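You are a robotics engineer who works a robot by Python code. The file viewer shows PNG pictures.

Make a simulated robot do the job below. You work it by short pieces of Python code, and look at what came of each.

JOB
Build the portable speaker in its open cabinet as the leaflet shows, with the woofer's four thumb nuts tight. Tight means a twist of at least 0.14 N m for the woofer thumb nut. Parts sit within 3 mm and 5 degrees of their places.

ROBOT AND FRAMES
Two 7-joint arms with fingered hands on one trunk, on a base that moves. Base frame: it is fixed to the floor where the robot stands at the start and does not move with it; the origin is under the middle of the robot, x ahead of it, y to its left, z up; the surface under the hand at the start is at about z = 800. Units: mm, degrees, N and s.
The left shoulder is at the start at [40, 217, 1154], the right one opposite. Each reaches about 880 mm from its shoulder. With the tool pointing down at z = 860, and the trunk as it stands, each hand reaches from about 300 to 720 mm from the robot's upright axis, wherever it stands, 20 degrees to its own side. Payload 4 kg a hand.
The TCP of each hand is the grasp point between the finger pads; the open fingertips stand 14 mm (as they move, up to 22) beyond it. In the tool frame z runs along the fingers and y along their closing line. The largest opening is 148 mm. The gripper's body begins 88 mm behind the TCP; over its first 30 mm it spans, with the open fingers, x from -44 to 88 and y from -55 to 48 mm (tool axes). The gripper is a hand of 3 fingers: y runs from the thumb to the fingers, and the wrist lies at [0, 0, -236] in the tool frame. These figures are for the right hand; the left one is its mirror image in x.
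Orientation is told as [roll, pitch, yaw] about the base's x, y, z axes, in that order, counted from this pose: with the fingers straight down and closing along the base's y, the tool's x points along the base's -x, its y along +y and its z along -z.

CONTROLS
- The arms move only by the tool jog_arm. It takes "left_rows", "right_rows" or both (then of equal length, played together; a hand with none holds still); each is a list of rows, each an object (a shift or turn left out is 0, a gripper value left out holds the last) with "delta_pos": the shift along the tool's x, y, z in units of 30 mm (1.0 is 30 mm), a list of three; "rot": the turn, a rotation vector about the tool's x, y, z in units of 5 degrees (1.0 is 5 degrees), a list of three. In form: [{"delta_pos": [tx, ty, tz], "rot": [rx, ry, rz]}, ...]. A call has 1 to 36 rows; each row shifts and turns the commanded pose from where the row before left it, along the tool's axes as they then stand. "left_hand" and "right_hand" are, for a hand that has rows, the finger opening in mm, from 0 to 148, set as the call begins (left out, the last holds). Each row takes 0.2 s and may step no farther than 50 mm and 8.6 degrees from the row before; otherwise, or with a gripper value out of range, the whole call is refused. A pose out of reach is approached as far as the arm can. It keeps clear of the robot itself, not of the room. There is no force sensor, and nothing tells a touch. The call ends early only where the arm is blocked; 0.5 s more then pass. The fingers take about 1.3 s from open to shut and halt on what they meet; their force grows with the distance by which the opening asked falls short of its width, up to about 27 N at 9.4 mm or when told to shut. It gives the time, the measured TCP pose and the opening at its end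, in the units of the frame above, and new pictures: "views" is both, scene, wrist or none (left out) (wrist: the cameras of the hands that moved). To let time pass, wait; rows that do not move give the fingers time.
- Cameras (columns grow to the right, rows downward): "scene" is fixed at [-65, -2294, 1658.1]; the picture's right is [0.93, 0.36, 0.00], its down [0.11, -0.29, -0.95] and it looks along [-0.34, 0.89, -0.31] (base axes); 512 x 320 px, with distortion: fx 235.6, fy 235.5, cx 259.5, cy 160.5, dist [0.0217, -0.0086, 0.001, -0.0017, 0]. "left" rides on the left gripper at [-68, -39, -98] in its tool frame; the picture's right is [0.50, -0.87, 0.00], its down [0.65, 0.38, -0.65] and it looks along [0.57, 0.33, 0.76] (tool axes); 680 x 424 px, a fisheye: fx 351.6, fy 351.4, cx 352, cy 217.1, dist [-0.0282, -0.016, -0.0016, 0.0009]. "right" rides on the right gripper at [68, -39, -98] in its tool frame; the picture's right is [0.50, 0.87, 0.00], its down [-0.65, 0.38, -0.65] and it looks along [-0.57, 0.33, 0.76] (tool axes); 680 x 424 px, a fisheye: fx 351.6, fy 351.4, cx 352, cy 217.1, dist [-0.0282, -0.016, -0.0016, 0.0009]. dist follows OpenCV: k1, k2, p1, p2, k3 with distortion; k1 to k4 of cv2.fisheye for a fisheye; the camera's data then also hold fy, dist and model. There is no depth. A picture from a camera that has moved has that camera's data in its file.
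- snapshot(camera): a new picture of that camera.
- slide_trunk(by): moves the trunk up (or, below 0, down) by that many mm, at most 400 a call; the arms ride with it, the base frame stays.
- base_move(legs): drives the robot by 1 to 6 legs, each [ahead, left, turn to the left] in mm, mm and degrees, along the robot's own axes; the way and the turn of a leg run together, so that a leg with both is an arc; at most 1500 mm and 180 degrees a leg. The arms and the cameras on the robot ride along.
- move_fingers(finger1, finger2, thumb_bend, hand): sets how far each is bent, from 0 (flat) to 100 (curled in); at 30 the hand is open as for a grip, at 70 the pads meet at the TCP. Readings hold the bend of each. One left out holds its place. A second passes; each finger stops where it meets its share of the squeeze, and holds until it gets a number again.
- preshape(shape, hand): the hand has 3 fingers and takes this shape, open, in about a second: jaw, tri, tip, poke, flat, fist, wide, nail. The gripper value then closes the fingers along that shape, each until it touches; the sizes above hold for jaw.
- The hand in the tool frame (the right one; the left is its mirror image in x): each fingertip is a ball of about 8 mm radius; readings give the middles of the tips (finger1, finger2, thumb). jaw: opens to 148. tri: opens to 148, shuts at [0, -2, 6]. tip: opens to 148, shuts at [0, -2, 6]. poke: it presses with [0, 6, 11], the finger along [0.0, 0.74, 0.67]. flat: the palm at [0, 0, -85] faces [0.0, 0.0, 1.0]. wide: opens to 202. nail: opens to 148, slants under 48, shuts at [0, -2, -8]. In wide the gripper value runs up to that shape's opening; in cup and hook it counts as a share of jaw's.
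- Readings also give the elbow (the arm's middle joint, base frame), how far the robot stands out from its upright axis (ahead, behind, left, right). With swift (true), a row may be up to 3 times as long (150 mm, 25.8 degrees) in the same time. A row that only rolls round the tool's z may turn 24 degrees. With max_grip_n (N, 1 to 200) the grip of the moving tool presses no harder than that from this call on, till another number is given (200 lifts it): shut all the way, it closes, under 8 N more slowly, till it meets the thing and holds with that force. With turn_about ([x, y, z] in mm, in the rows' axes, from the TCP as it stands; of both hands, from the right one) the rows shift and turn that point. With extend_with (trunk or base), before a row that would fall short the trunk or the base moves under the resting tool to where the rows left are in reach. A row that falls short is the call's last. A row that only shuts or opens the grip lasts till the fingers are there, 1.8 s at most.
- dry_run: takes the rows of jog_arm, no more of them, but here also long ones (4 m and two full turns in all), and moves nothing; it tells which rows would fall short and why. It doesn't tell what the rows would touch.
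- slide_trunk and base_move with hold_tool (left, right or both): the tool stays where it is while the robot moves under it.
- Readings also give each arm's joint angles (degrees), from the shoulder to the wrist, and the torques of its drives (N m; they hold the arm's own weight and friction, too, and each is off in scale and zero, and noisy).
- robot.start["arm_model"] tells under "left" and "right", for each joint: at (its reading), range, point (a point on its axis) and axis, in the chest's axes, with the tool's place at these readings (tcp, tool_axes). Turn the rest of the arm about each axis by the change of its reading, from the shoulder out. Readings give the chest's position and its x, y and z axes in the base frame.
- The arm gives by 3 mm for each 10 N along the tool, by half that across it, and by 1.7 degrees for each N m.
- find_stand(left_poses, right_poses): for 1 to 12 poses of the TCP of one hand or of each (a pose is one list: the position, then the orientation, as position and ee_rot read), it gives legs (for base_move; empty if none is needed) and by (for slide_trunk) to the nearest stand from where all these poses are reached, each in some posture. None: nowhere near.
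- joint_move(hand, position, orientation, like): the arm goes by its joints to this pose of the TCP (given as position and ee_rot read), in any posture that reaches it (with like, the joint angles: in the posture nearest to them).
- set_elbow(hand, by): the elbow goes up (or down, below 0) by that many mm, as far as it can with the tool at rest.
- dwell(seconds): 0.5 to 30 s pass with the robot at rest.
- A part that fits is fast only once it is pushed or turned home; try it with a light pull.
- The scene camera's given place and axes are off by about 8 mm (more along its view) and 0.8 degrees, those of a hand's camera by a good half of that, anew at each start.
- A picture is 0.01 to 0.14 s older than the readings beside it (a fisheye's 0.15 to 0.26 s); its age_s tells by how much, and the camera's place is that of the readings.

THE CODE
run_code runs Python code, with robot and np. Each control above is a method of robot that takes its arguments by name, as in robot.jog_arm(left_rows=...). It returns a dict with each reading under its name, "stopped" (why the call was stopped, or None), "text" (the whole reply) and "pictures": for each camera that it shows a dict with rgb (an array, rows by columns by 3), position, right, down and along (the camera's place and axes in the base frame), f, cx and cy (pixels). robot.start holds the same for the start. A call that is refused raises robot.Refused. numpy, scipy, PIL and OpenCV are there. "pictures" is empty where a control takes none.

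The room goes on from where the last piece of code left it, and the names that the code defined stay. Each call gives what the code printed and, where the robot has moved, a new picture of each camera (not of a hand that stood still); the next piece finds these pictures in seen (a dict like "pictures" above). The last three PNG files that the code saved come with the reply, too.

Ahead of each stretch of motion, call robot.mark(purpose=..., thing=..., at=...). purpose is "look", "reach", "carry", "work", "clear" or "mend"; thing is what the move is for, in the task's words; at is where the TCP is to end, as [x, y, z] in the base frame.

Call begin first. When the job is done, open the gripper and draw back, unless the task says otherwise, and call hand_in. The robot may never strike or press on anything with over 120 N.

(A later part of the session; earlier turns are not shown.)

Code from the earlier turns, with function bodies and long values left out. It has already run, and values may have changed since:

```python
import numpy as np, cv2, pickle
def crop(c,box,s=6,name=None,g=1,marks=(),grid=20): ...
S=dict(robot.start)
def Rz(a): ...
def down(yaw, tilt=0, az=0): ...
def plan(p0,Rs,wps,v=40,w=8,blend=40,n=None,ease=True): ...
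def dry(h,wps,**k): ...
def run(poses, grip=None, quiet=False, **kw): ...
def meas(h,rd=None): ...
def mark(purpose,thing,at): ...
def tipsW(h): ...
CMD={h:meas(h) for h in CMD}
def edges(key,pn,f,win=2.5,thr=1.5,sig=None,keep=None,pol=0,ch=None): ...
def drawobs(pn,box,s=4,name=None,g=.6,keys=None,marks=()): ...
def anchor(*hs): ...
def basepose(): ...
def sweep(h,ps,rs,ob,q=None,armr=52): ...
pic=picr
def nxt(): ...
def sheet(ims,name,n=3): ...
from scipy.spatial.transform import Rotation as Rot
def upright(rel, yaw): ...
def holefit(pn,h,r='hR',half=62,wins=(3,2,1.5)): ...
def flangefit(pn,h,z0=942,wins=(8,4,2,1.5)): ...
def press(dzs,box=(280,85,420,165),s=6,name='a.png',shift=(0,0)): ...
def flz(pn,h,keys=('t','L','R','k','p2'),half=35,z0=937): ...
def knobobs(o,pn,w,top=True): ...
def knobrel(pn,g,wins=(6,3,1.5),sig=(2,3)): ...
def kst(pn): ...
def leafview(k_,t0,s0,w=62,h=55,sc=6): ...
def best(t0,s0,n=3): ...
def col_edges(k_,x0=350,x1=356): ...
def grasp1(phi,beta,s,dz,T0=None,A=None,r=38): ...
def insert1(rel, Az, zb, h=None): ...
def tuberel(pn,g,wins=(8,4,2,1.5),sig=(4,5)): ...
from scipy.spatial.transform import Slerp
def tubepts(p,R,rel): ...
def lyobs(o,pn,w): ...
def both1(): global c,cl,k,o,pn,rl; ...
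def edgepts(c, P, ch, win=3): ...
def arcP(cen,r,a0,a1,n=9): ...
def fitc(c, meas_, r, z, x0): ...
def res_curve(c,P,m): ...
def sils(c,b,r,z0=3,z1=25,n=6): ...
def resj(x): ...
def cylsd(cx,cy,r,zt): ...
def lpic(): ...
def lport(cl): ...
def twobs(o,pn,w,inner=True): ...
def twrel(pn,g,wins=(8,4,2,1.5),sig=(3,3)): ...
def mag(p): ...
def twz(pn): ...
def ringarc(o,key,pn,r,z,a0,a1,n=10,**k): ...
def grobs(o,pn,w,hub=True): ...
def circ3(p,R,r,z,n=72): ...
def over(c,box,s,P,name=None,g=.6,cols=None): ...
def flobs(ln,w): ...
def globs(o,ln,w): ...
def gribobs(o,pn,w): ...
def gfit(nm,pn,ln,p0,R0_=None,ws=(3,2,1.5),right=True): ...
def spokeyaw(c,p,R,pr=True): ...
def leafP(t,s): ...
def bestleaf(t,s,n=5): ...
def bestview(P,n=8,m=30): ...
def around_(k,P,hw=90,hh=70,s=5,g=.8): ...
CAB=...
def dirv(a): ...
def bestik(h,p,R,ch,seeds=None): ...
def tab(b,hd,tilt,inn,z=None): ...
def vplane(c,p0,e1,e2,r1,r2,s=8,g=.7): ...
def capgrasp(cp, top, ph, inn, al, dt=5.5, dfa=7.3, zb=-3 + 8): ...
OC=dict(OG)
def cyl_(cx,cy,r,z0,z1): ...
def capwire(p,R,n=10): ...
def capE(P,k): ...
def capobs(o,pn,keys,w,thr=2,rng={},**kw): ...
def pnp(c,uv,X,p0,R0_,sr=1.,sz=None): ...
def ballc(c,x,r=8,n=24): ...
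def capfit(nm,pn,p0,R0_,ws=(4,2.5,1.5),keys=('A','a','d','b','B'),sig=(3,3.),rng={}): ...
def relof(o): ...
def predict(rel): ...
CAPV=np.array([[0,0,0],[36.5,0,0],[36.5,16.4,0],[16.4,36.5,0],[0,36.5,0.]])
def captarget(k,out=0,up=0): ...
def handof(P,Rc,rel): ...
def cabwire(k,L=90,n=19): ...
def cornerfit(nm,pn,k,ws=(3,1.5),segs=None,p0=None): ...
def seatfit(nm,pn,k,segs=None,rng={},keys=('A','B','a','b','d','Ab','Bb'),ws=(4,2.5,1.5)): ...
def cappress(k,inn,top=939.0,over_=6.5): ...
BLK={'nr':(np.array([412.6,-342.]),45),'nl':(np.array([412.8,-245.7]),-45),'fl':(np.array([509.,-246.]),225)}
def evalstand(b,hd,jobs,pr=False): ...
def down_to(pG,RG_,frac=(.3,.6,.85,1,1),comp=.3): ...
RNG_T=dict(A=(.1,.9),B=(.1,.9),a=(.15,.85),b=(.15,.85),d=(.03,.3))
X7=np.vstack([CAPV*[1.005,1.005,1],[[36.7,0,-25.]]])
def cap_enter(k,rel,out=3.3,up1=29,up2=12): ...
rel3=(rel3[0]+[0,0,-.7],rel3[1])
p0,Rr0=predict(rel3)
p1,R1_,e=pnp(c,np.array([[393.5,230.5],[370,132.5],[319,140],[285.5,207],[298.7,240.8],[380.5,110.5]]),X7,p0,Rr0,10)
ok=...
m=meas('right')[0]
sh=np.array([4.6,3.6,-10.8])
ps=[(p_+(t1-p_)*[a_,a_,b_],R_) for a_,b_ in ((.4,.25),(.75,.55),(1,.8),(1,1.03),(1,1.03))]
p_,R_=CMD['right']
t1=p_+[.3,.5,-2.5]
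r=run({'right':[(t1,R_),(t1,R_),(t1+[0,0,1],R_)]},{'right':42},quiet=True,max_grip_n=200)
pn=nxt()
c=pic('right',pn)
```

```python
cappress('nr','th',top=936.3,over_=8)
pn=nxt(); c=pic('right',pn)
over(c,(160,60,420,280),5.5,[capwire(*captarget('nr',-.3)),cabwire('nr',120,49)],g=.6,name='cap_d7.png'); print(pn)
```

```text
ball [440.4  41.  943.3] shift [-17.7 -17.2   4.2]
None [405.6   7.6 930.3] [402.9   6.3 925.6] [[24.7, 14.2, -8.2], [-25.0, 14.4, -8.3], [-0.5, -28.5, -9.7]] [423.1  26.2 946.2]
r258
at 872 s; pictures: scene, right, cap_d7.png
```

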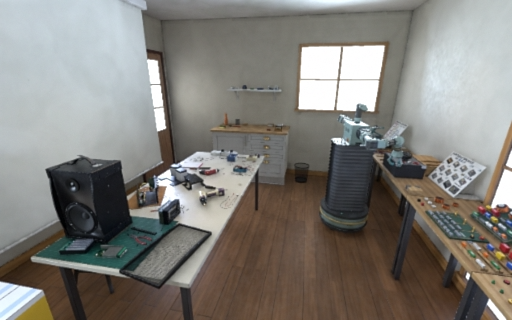

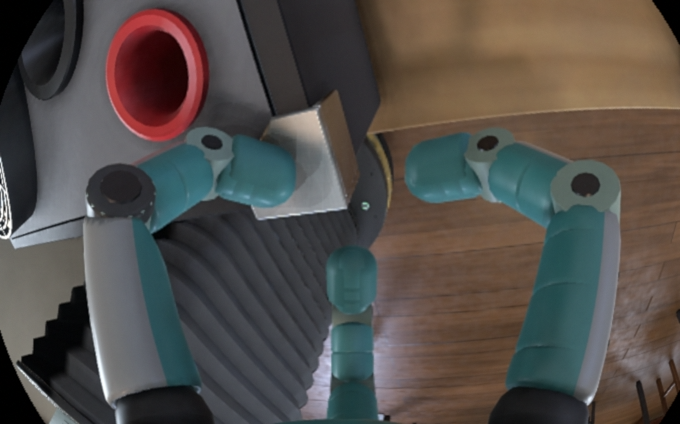

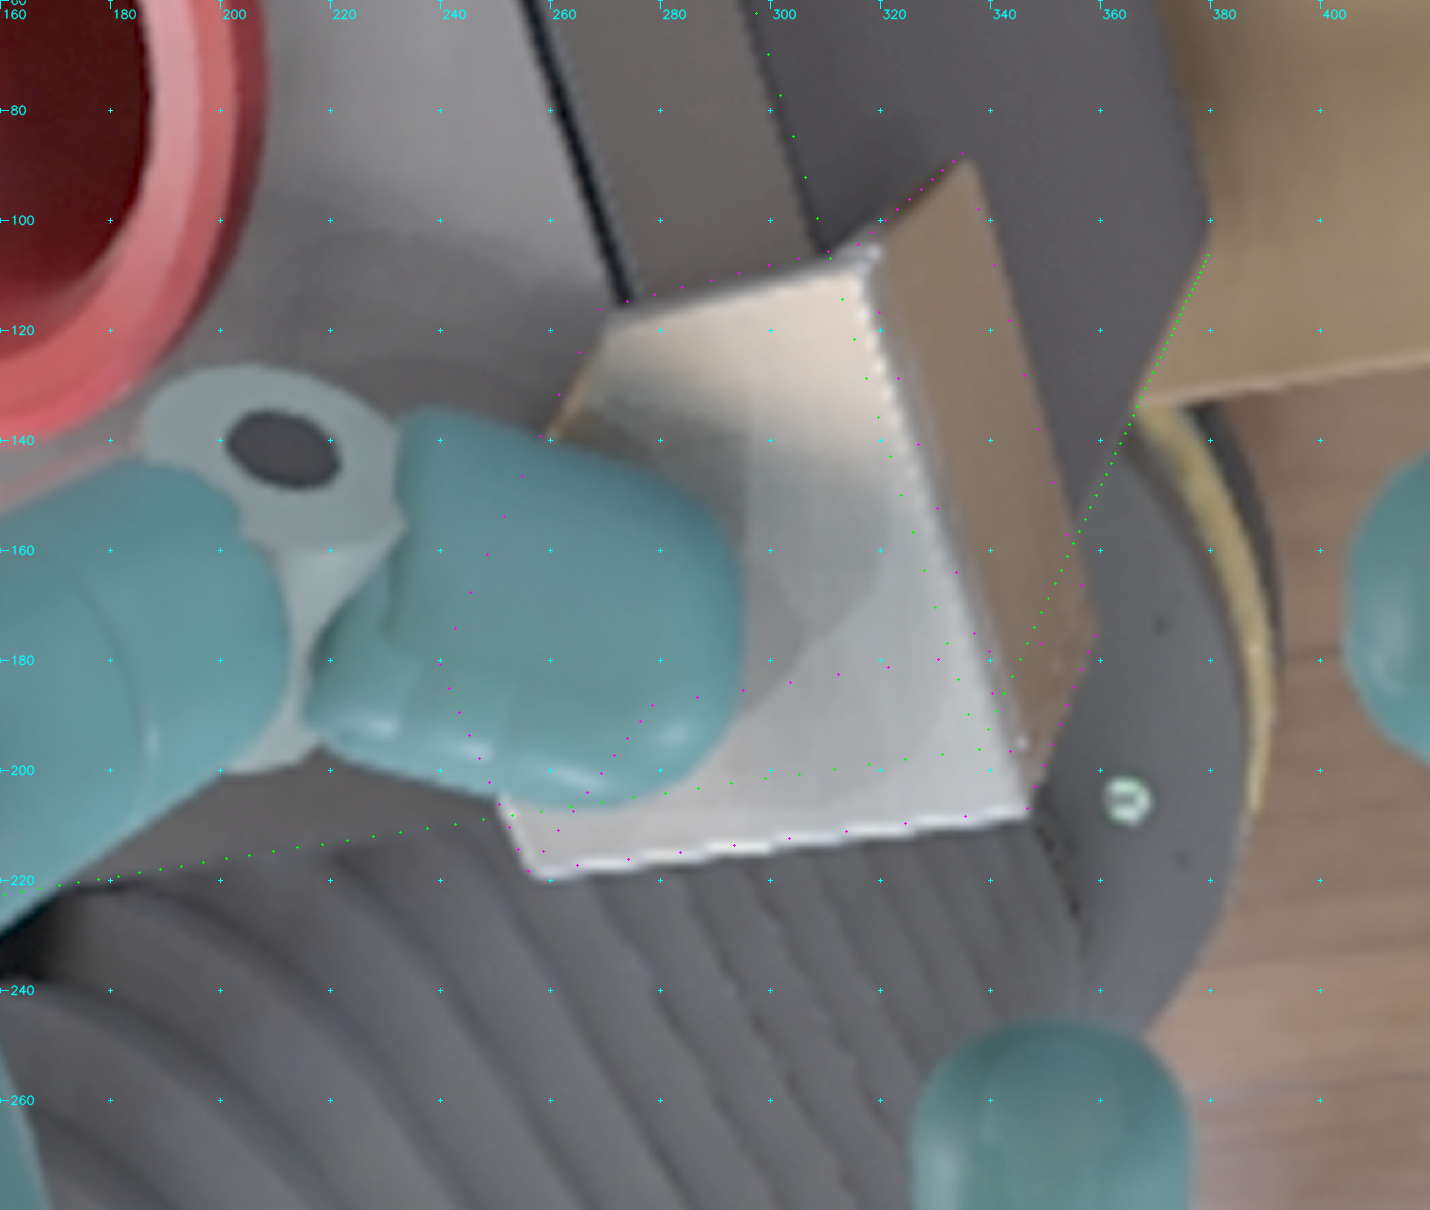

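```python
BLK['fl']=(np.array([510.,-244.8]),225); BLK['nl']=(np.array([411.8,-245.]),-45)
b,h_=basepose()
print(evalstand(b,h_,[('pick','fl','f2',20),('place','fl','f2',18),('pick','nl','f1',20),('place','nl','f1',17),('pick','nl','th',20),('place','nl','th',17)],True))
OC['grille']=cyl_(530.1,276.1,95,934,964.5); OC['cap_nr']=cyl_(424,25,26,910,938.5)
pG,RG_,rho=capgrasp(BLK['fl'][0],837.,225,'f2',20,dt=3,zb=5.4); print(pG.round(1))
m,Rm=meas('right'); pc_,R_=CMD['right']; p_=np.array([m[0],m[1],pc_[2]])
SL=Slerp([0,1],Rot.from_matrix([R_,RG_]))
wps=[(p_+[0,0,32],R_),(np.array([440,-90,965.]),SL(.35).as_matrix()),(np.array([490,-245,900.]),SL(.95).as_matrix()),(pG+[0,0,30],RG_)]
ps=plan(p_,R_,wps,v=36,w=7,blend=30); print(len(ps),np.array([p for p,_ in ps]).round(0)[:6])
Q=sweep('right',ps[2:],(31,31,31),OC); print(Q[::3].round(0))
```

```text
pick fl f2 [  91   76 -115   61 -124   98 -141] 0.0
place fl f2 [  97   10 -107   60 -114  122  -92] 0.0
pick nl f1 [  70  105  -97   96 -120   58  -84] 0.0
place nl f1 [  86   16  -86  133 -152  146   -9] 0.0
pick nl th [  84  106 -106   96 -124   64   33] 0.0
place nl th [ 101   15 -101  133 -129  115  131] 0.0
[26, 25, 42, 11, 40, 11]
[ 494.2 -260.6  827. ]
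14 [[ 406.    8.  937.]
 [ 407.    3.  952.]
 [ 416.  -23.  960.]
 [ 426.  -50.  962.]
 [ 435.  -77.  963.]
 [ 444. -102.  959.]]
right ikerr 0 [(15.5, 'block', 'th0'), (26.4, 'cap_nr', 'th0'), (31.6, 'cab', 'th0'), (46.4, 'portB', 'th0'), (48.2, 'table', 'th0')] q end [  72.5   78.   -82.4   62.6 -141.7  112.7 -149.4]
[[  89.  102.  -81.  124. -116.  107.  -56.]
 [  82.   95.  -76.  104. -126.  122.  -94.]
 [  79.   88.  -78.   86. -140.  127. -127.]
 [  77.   80.  -82.   67. -145.  120. -150.]]
at 872 s; pictures: none, as the robot has not moved
```

```python
p_,R_=CMD['right']
mark('clear','corner cap',[406,8,958])
r=run({'right':[(p_+[.8,.8,5],R_),(p_+[.8,.8,14],R_),(p_+[1,0,30],R_)]},quiet=True); print(meas('right')[0].round(1))
pn=nxt(); c=pic('right',pn); kS2=pn
ok=cornerfit('ks2',pn,'nr',ws=(4,2.5,1.5),segs=dict(x=((38,0,0),(85,0,0)),y=((0,38,0),(0,150,0)),z=((0,0,-30),(0,0,-128)))); pk,Rk=ok.pose()
o=capfit('cs2',pn,pk+Rk@[-3.3,-3.3,3],Rk,ws=(3,2,1.3),sig=(1.5,.5),keys=('A','a','B','b','d')); p,R=o.pose(); print((Rk.T@(p-pk)).round(2),Rot.from_matrix(Rk.T@R).as_rotvec(degrees=True).round(2))
drawobs(pn,(160,20,420,240),5,'cap_d8.png',keys=lambda k:k[0].startswith('ks2:') or k[0].startswith('cs2:'),g=.55)
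```

```text
[404.3   7.8 954.4]
ks2_rx=0.2(0.2) ks2_ry=-0.1(0.3) ks2_rz=0.0(0.3) ks2_x=409.6(2.0) ks2_y=10.8(1.5) ks2_z=934.8(2.5)

rms 0.3 bad: []
cs2_rx=0.0(0.5) cs2_ry=0.0(0.5) cs2_rz=-0.3(0.4) cs2_x=406.2(1.1) cs2_y=7.4(1.1) cs2_z=937.7(1.5)

rms 0.41 bad: []
cs2 [406.16   7.37 937.73] normal [-0.07 -0.2 ] yaw -0.51
[-3.46 -3.49  2.95] [ 0.04  0.04 -0.31]
at 873 s; pictures: scene, right, cap_d8.png
```

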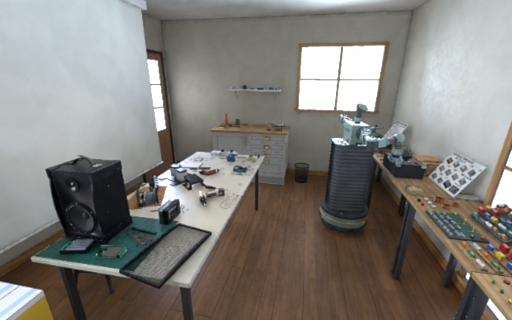

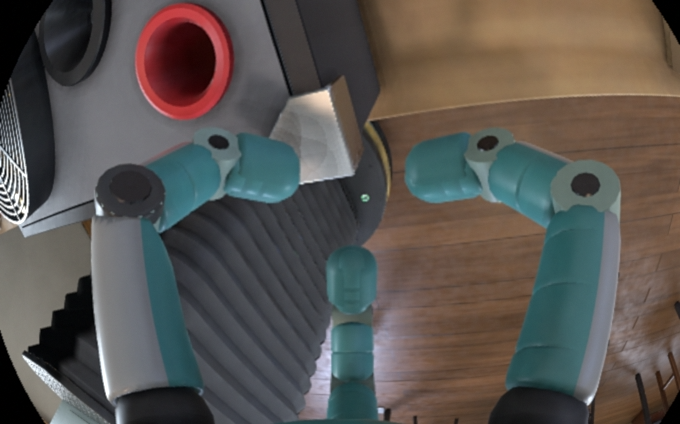

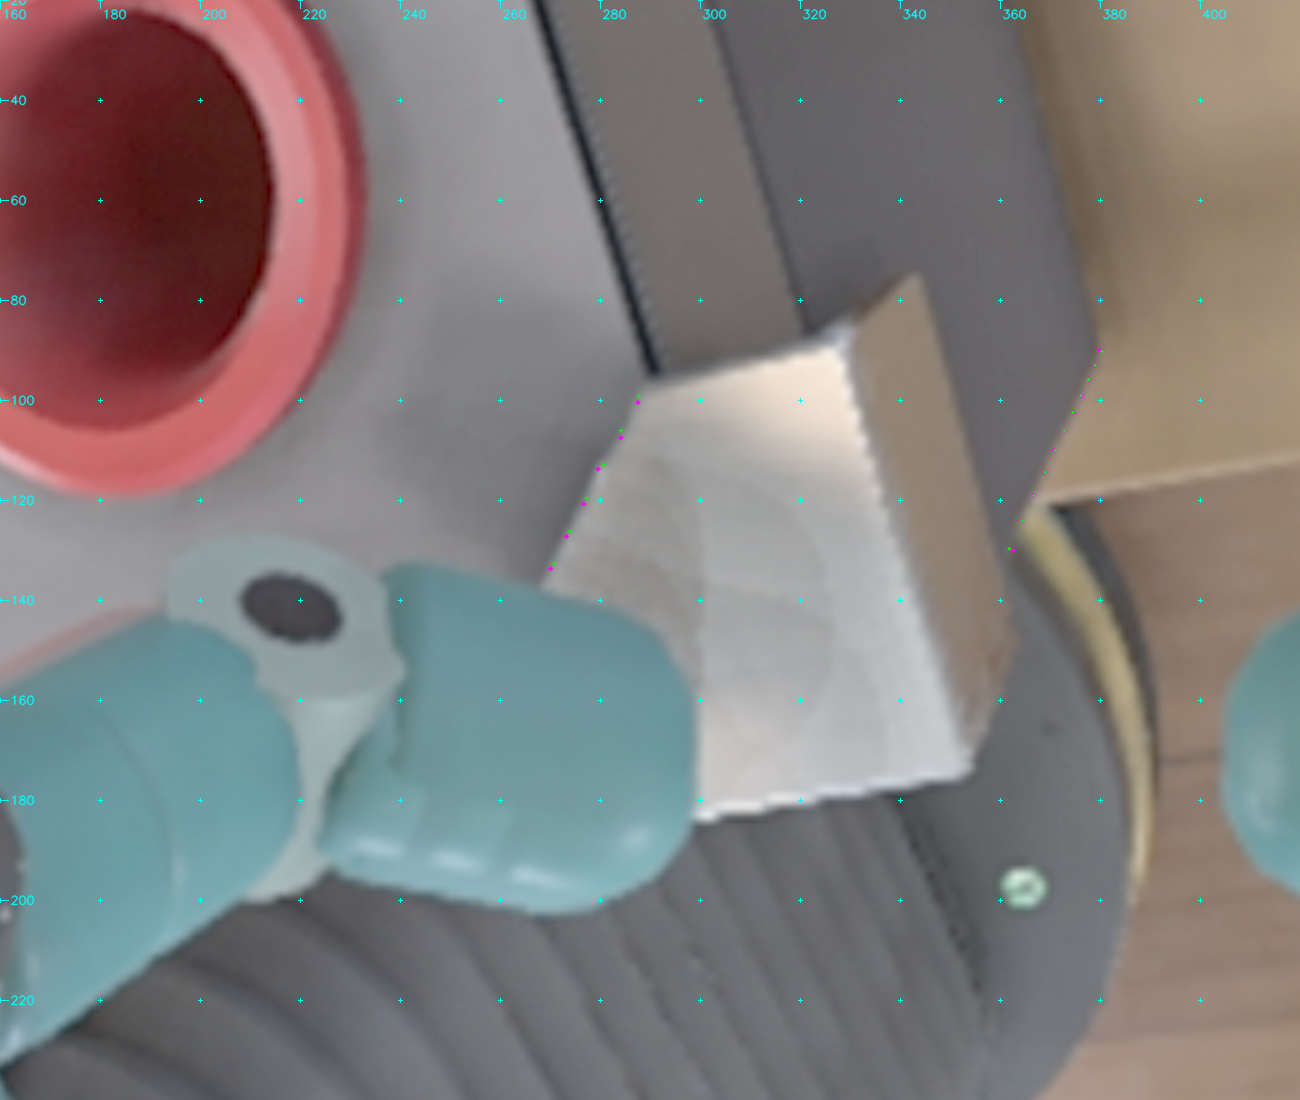

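```python
imS=over(c,(230,40,400,200),5,[capwire(*captarget('nr',-.3)),cabwire('nr',120,49)],g=.6)
anchor('right'); p_,R_=CMD['right']; SL=Slerp([0,1],Rot.from_matrix([R_,RG_]))
wps=[(np.array([435,-80,965.]),SL(.33).as_matrix()),(np.array([490,-245,900.]),SL(.95).as_matrix()),(pG+[0,0,30],RG_)]
ps=plan(p_,R_,wps,v=36,w=7,blend=30); print(len(ps))
d=dry('right',wps,v=36,w=7,blend=30)
if 'every row' in d['text']:
    mark('reach','corner cap',pG)
    r=run({'right':ps},{'right':46},quiet=True); print(r['stopped'],meas('right')[0].round(1),S['right_joint angles'])
    pn=nxt(); c=pic('right',pn)
    o=capfit('c3b',pn,np.array([*BLK['fl'][0],837.]),Rz(180),ws=(5,3,1.5),sig=(2,.4))
    sheet([imS,over(c,(260,50,440,220),5,[capwire(*o.pose())],g=.8)],'cap_e1.png',2); print(pn)
```

```text
13
13 rows: every row is in reach
right fingertips at the last pose, as now bent (base frame): [[561.0, -177.0, 858.0], [517.0, -196.0, 873.0], [521.0, -148.0, 858.0]]
None [ 495.7 -263.3  854.7] [69.4, 78.6, -79.0, 63.1, -142.0, 112.3, -149.2]
c3b_rx=0.1(0.3) c3b_ry=0.4(0.3) c3b_rz=-0.1(0.3) c3b_x=510.1(0.3) c3b_y=-246.7(0.3) c3b_z=837.1(0.5)

rms 0.2 bad: []
c3b [ 510.13 -246.69  837.08] normal [ 0.44 -0.11] yaw 179.94
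r260
at 876 s; pictures: scene, right, cap_e1.png
```

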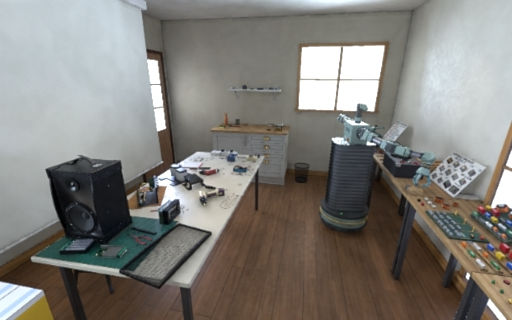

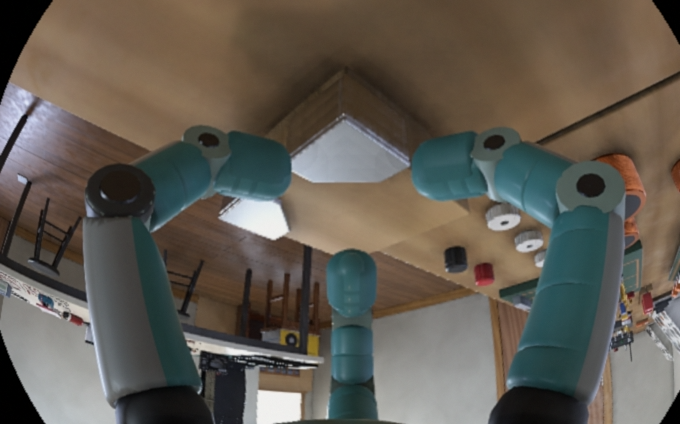

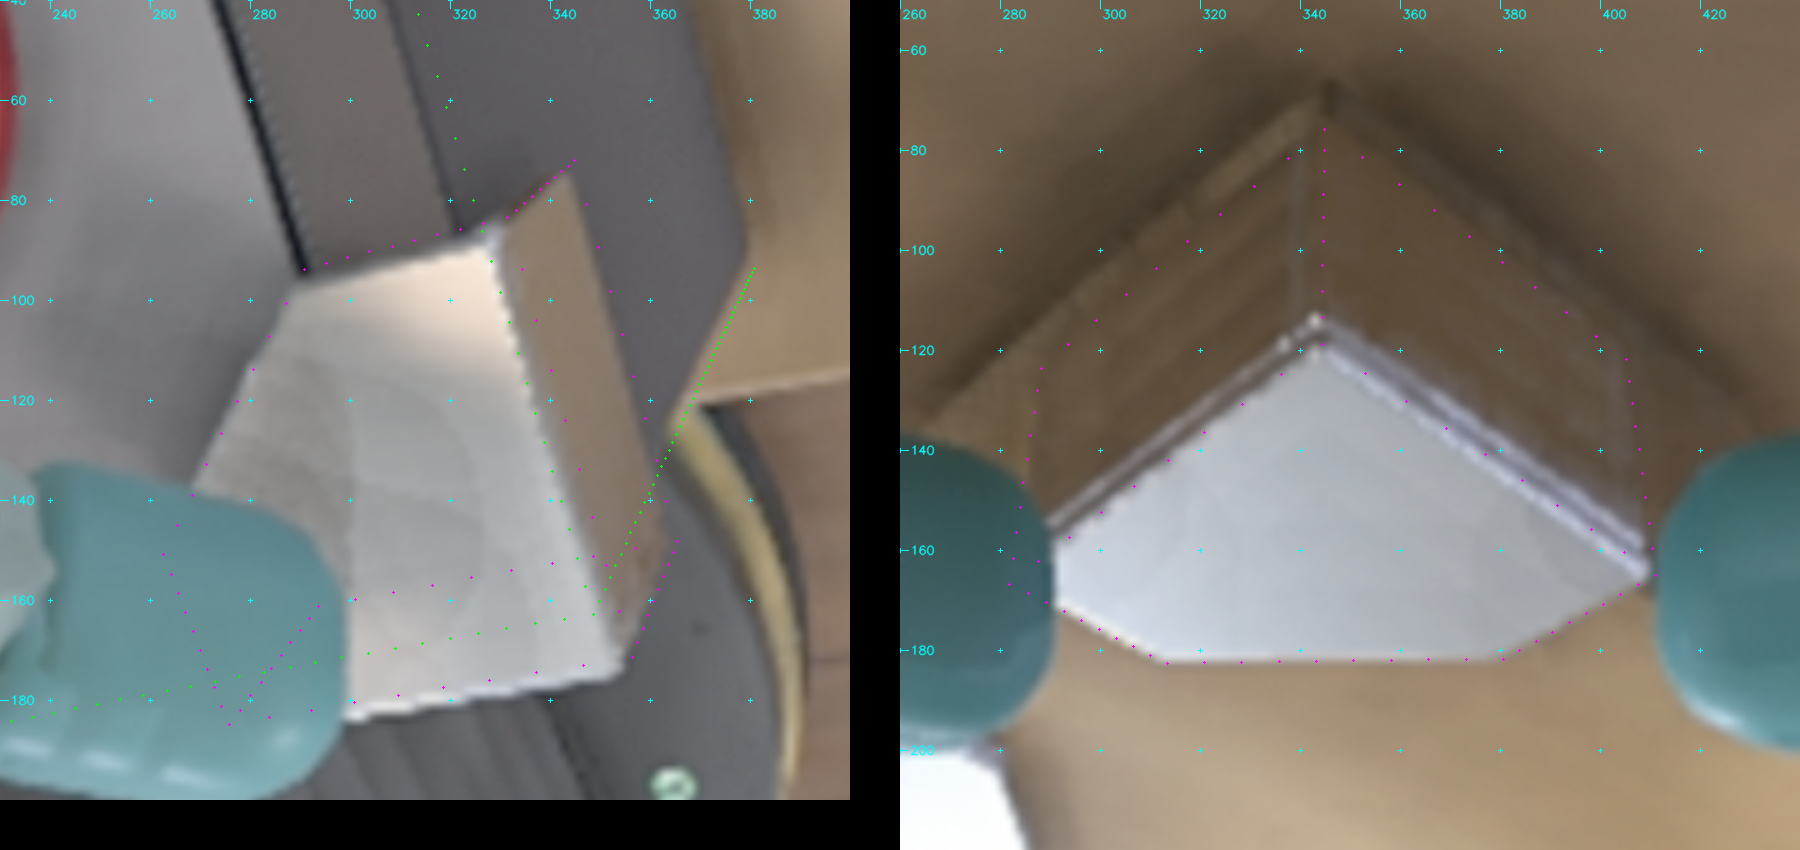

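```python
pG,RG_,rho=capgrasp(np.array([510.1,-246.5]),837.,225,'f2',20,dt=3,zb=5.4)
p_,R_=CMD['right']; m=meas('right')[0]
e=down_to(pG+[0,0,1.2],RG_,comp=.4)
pn=nxt(); c=pic('right',pn); print(tipsW('right').round(1))
o=capfit('c3c',pn,np.array([510.1,-246.7,837.]),Rz(180),ws=(3,2,1.3),sig=(2,.4)); p,R=o.pose()
print('want',capgrasp(p[:2],837.,225,'f2',20,dt=3,zb=5.4)[0].round(1))
over(c,(240,110,470,310),5.5,[capwire(p,R)],'cap_e2.png',g=.8); print(pn)
```

```text
None tcp [ 495.4 -263.4  826.8] want [ 494.3 -262.3  828.2] err [ 1.1 -1.1 -1.4] [-0.1   0.05 -0.01]
[[ 527.8 -270.1  829. ]
 [ 476.7 -282.1  844.5]
 [ 488.4 -232.5  829.3]]
Traceback (most recent call last):
  File "code463", line 6, in <module>
    o=capfit('c3c',pn,np.array([510.1,-246.7,837.]),Rz(180),ws=(3,2,1.3),sig=(2,.4)); p,R=o.pose()
  File "code430", line 12, in capfit
    solve(keys=lambda k:k[0].startswith(nm+':'),mount=False,noise=False,only=lambda n:n.startswith(nm+'_'),verbose=w==ws[-1])
    ~~~~~^^^^^^^^^^^^^^^^^^^^^^^^^^^^^^^^^^^^^^^^^^^^^^^^^^^^^^^^^^^^^^^^^^^^^^^^^^^^^^^^^^^^^^^^^^^^^^^^^^^^^^^^^^^^^^^^^^^^
ValueError: zero-size array to reduction operation maximum which has no identity
at 877 s; pictures: scene, right
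```

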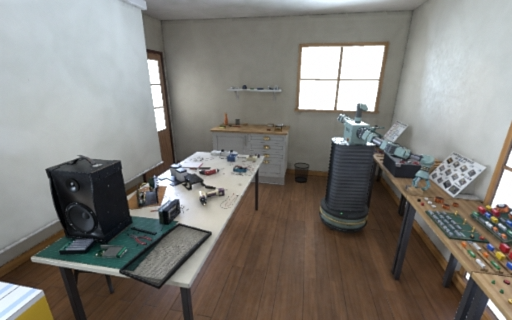

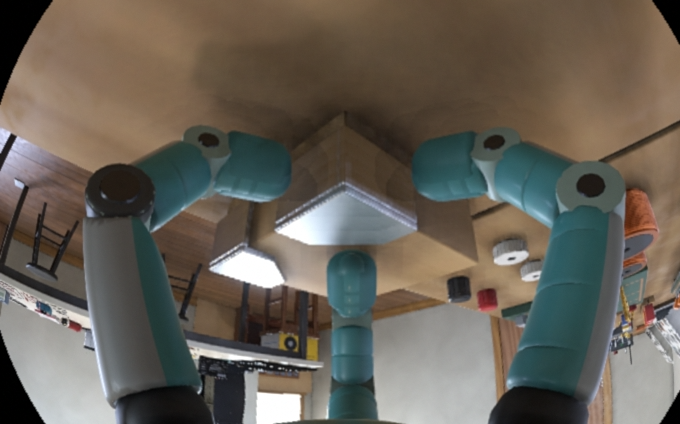

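```python
over(c,(240,110,470,310),5.5,[capwire(np.array([510.1,-246.7,837.]),Rz(180))],'cap_e2.png',g=.8); print(pn)
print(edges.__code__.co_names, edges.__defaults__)
```

```text
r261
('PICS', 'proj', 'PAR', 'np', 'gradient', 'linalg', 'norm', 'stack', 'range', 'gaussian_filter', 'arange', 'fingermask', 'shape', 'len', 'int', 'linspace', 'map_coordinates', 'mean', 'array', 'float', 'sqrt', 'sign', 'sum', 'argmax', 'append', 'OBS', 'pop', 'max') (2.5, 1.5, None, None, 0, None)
at 877 s; pictures: cap_e2.png
```

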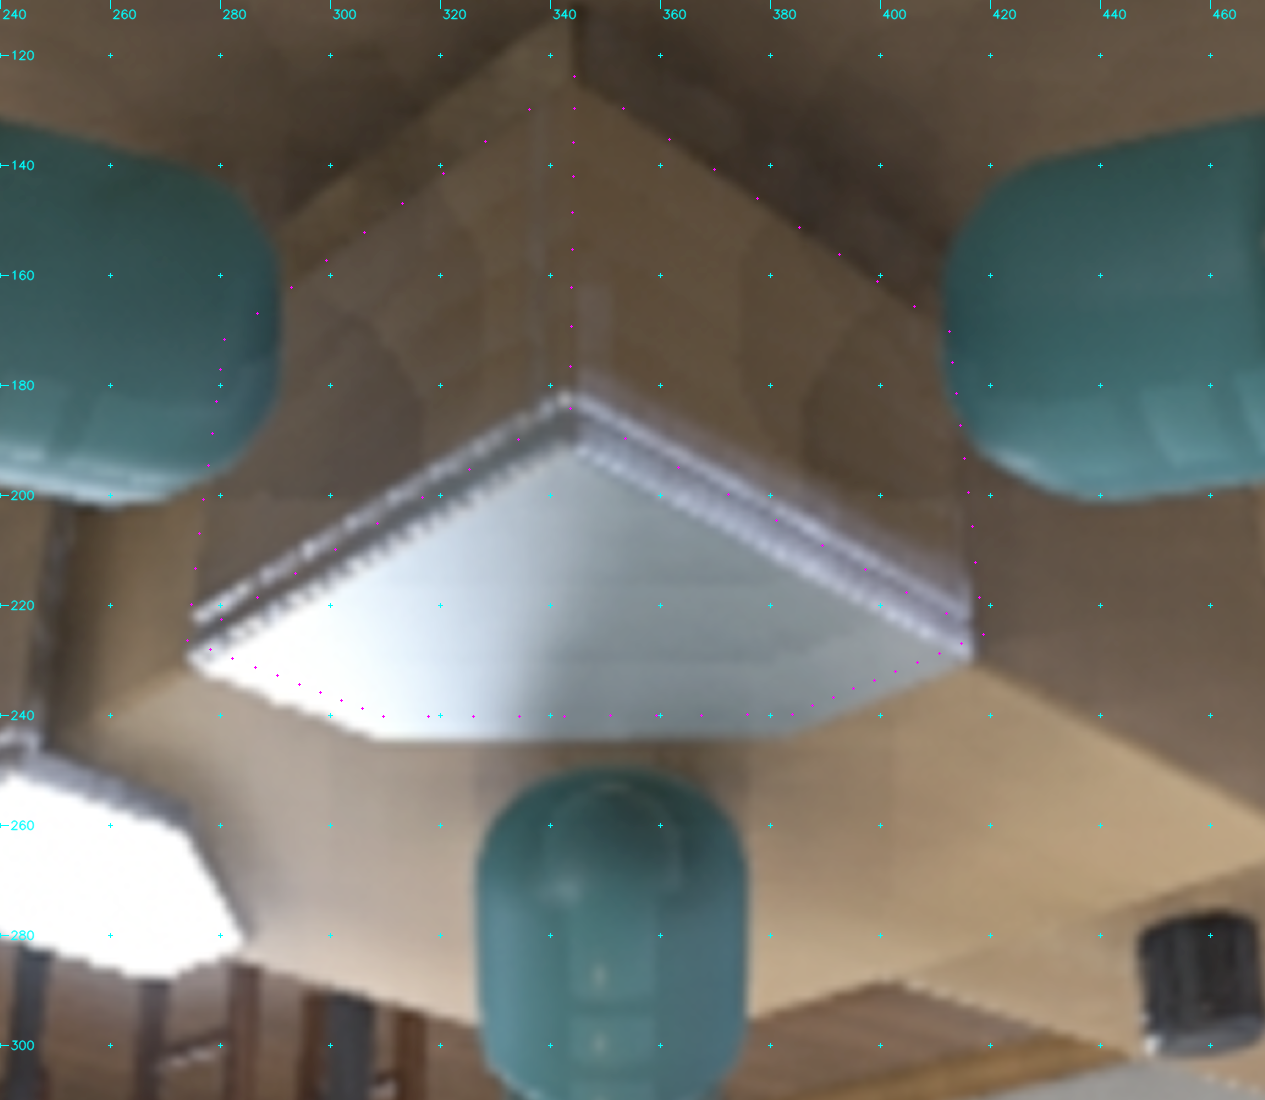

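```python
p_,R_=CMD['right']; t1=p_+[-1.4,1.4,2.0]
r=run({'right':[(t1,R_),(t1,R_)]},quiet=True); print(meas('right')[0].round(1))
pn=nxt(); c=pic('right',pn); im1=crop(c,(250,130,450,300),4.4,g=.8)
r=run({'right':[(t1,R_)]},{'right':0},quiet=True,max_grip_n=12); print(r['stopped'],meas('right')[0].round(1),S['right_fingertips'],S['right_grip_width'],tipsW('right').round(1))
pn=nxt(); c=pic('right',pn); im2=crop(c,(250,130,450,300),4.4,g=.8)
sheet([im1,im2],'cap_e3.png',2); print(pn)
```

```text
[ 495.4 -261.2  827.7]
None [ 493.5 -263.8  832.1] [[21.1, 11.0, -8.1], [-19.1, 11.5, -8.2], [-0.6, -24.0, -8.1]] 30.3 [[ 518.2 -267.6  835.3]
 [ 480.9 -276.8  847.5]
 [ 488.3 -239.3  835.7]]
r263
at 879 s; pictures: scene, right, cap_e3.png
```

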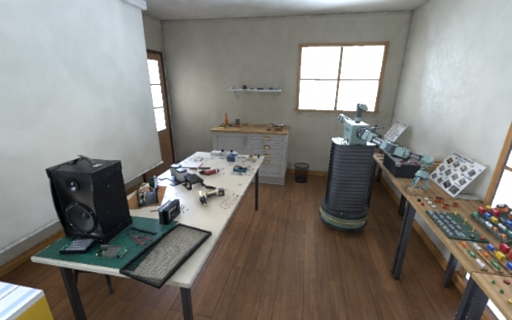

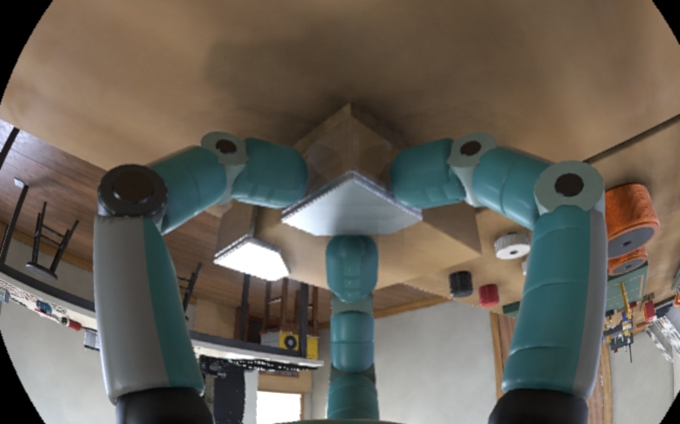

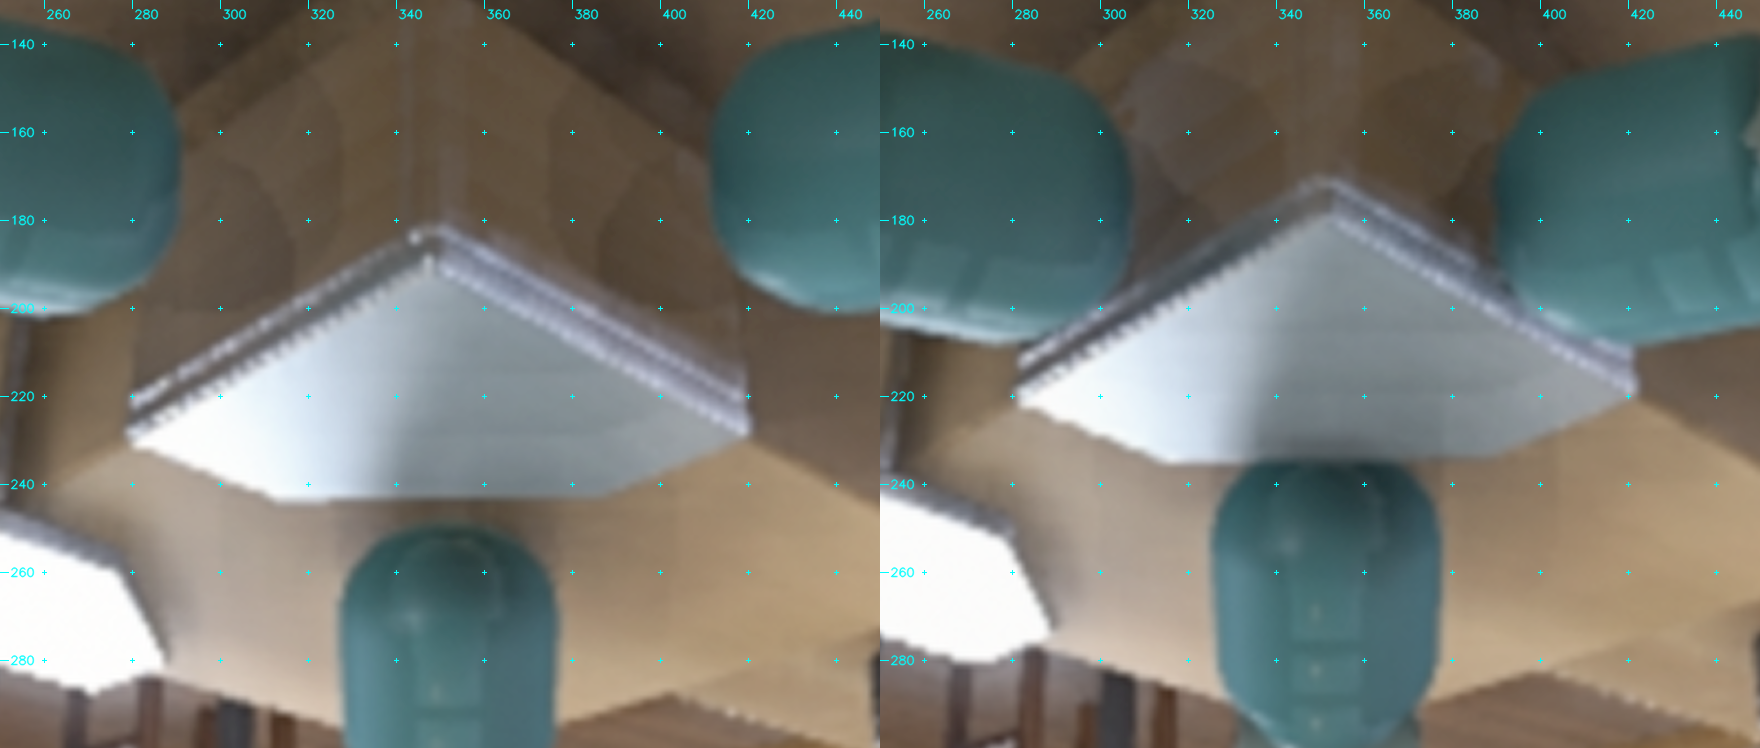

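```python
mark('carry','corner cap',[638,377,929])
p_,R_=CMD['right']; m=meas('right')[0]; print(p_.round(1))
ps=[(p_+np.array([.5,.5,0])*min(1,dz/6)+[0,0,dz],R_) for dz in (3,6,10,14,14)]
r=run({'right':ps},quiet=True); print(r['stopped'],meas('right')[0].round(1),S['right_fingertips'],S['right_grip_width'])
pn=nxt(); c=pic('right',pn)
crop(c,(250,100,450,300),6,g=.8,name='cap_e4.png'); print(pn)
```

```text
[ 492.3 -259.8  830.2]
None [ 494.9 -262.6  842. ] [[19.6, 10.4, -7.7], [-18.4, 10.3, -8.7], [-0.6, -24.0, -8.1]] 28.5
r264
at 881 s; pictures: scene, right, cap_e4.png
```

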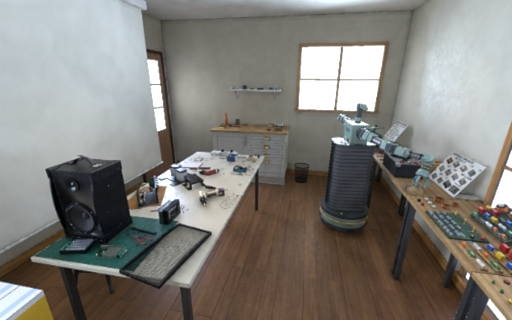

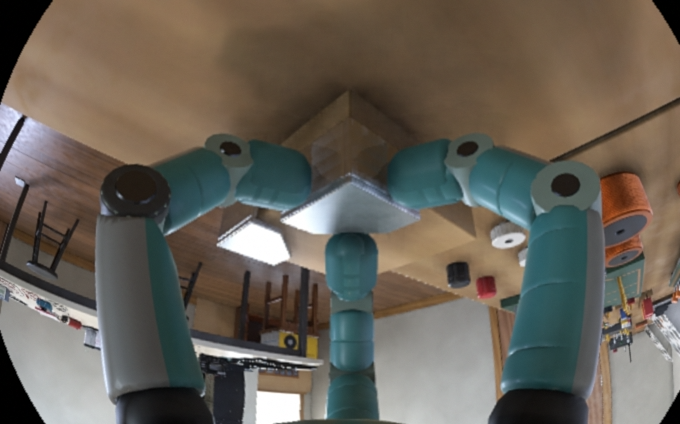

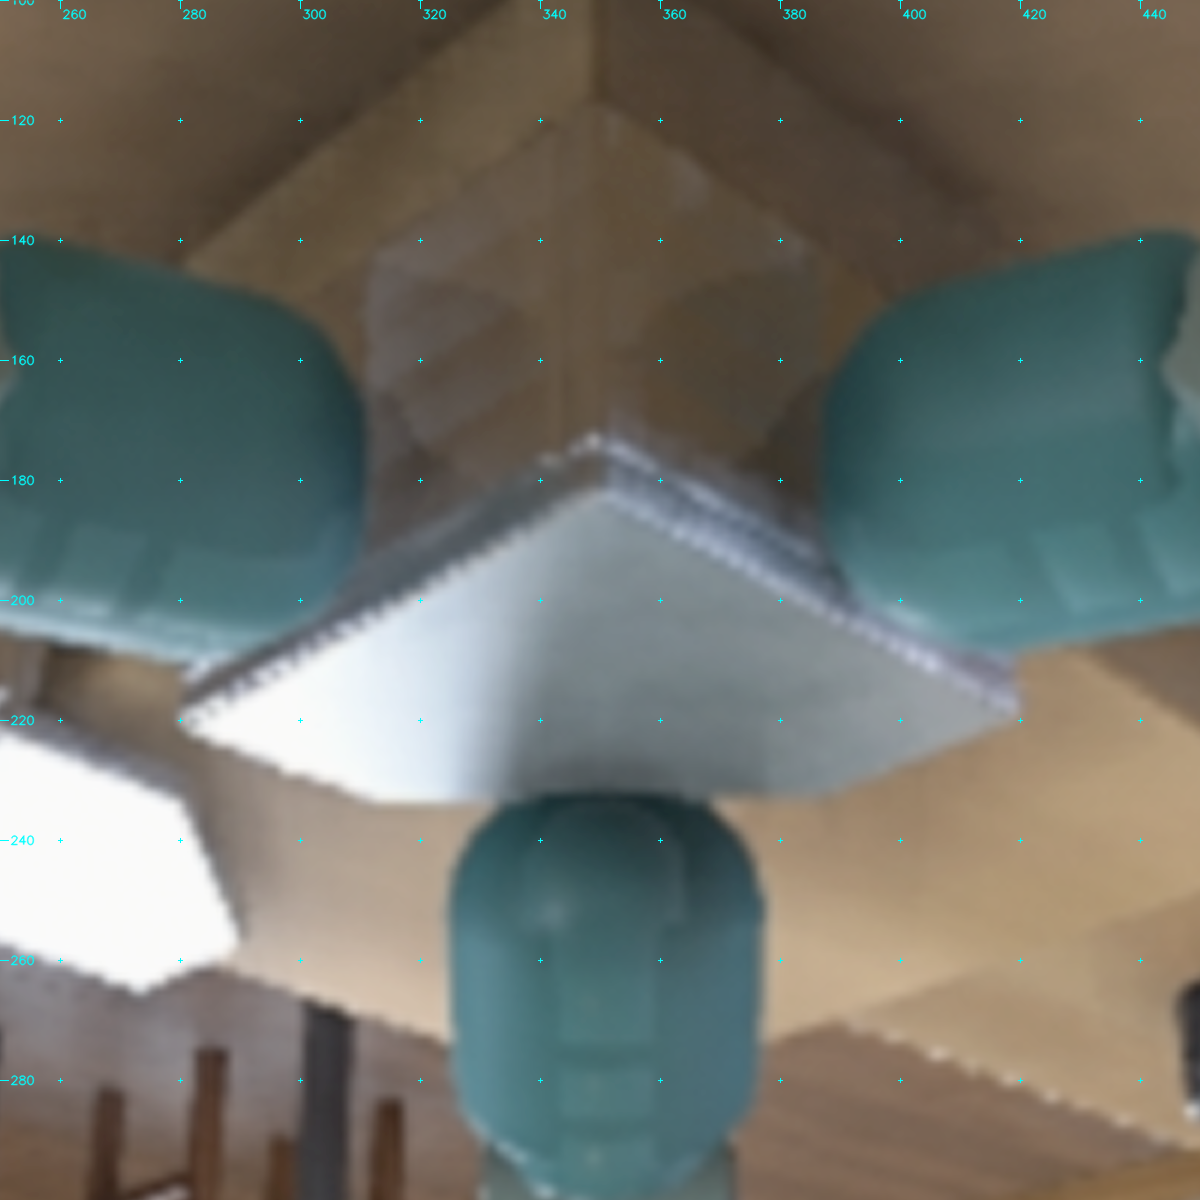

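```python
X6=np.vstack([CAPV*[1.005,1.005,1],[[0,0,-25.]]])
pt,Rt=meas('right')
p1,R1_,e=pnp(c,np.array([[350,180.5],[279,220.7],[313,233.8],[387,232.5],[420.5,218.5],[349.5,116.5]]),X6,np.array([510,-246.5,850.]),Rz(180),10); print(p1.round(1),np.degrees(R1_[:2,2]).round(1),np.degrees(np.arctan2(R1_[1,0],R1_[0,0])).round(1),e)
rel1=(Rt.T@(p1-pt),Rt.T@R1_); print(rel1[0].round(1),'balls',((tipsW('right')-p1)@R1_).round(1))
pP,RP=handof(*captarget('fl'),rel1); print(pP.round(1),np.degrees(np.arccos(-RP[2,2])))
# carry at 19 deg of tilt: the cap tends to settle outer side down
RP=down(195,19,225); pH=captarget('fl',4.5,34)[0]-RP@rel1[0]
anchor('right'); p_,R_=CMD['right']; SL=Slerp([0,1],Rot.from_matrix([R_,RP]))
wps=[(p_+[1,1,34],R_),(np.array([535,-90,985.]),SL(.5).as_matrix()),(np.array([615,200,1015.]),RP),(np.array([640,365,1005.]),RP),(pH,RP)]
ps=plan(p_,R_,wps,v=30,blend=40); print(len(ps),np.array([p for p,_ in ps]).round(0)[[0,1,2,3,4,-6,-5,-4,-3,-2,-1]])
Q=sweep('right',ps[3:],(22,22,22),OC); print(Q[::4].round(0))
CW=capwire(rel1[0],rel1[1])
for k in('cab','grille','hub','knob','cap_fr','rtop'): print(k,round(float(min(OC[k](p+CW@R.T).min() for p,R in ps)),1),end='; ')
d=dry('right',wps,v=30,blend=40)
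```

```text
[ 510.1 -246.3  850.1] [-1.1 -2.3] 178.9 0.5319013012180034
[ 15.2  -9.8 -15.2] balls [[-8.1 20.  -4.3]
 [26.6 28.1  8.9]
 [20.6 -7.7 -4.4]]
[638.2 375.  930.6] 22.407455355613504
28 [[ 495. -262.  852.]
 [ 496. -260.  868.]
 [ 500. -242.  887.]
 [ 506. -216.  905.]
 [ 512. -192.  920.]
 [ 629.  292. 1009.]
 [ 633.  321. 1008.]
 [ 638.  351. 1003.]
 [ 641.  369.  990.]
 [ 642.  377.  973.]
 [ 643.  380.  963.]]
right ikerr 0 [(27.4, 'cab', 'th0'), (28.0, 'grille', 'f20'), (41.3, 'knob', 'th0'), (53.9, 'portA', 'th0'), (56.7, 'cap_fr', 'f10')] q end [  89.1    6.6  -80.7   52.6 -160.3  155.8 -118.2]
[[  78.   79.  -81.   73. -151.  127. -150.]
 [  92.   74.  -86.   86. -160.  149. -149.]
 [  96.   64.  -87.   90. -161.  159. -142.]
 [  96.   50.  -86.   88. -158.  162. -131.]
 [  96.   34.  -86.   79. -156.  162. -124.]
 [  94.   17.  -84.   64. -157.  161. -121.]
 [  89.    7.  -81.   53. -160.  156. -118.]]
cab 13.4; grille 27.7; hub 65.1; knob 27.1; cap_fr 47.2; rtop 65.6; 28 rows: every row is in reach
right fingertips at the last pose, as now bent (base frame): [[590.0, 484.0, 967.0], [556.0, 470.0, 978.0], [557.0, 507.0, 967.0]]
at 881 s; pictures: scene
```

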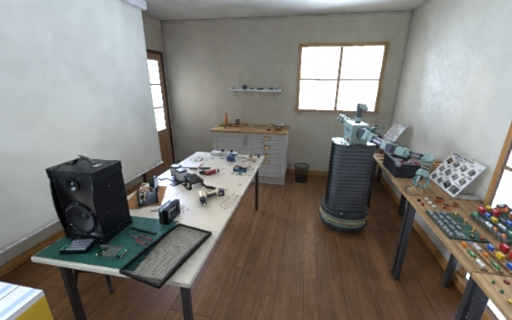

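```python
r=run({'right':ps},quiet=True); print(r['stopped'],meas('right')[0].round(1),S['right_fingertips'],S['right_grip_width'],S['right_joint angles'])
pn=nxt(); c=pic('right',pn)
over(c,(180,20,520,300),4.5,[capwire(*predict(rel1)),cabwire('fl')],g=.55,name='cap_e5.png'); print(pn)
```

```text
None [639.  382.2 962.4] [[19.0, 11.3, -8.7], [-18.4, 10.3, -8.7], [0.0, -23.4, -8.3]] 27.6 [96.2, 8.6, -96.4, 57.6, -130.2, 136.8, -100.4]
r265
at 888 s; pictures: scene, right, cap_e5.png
```

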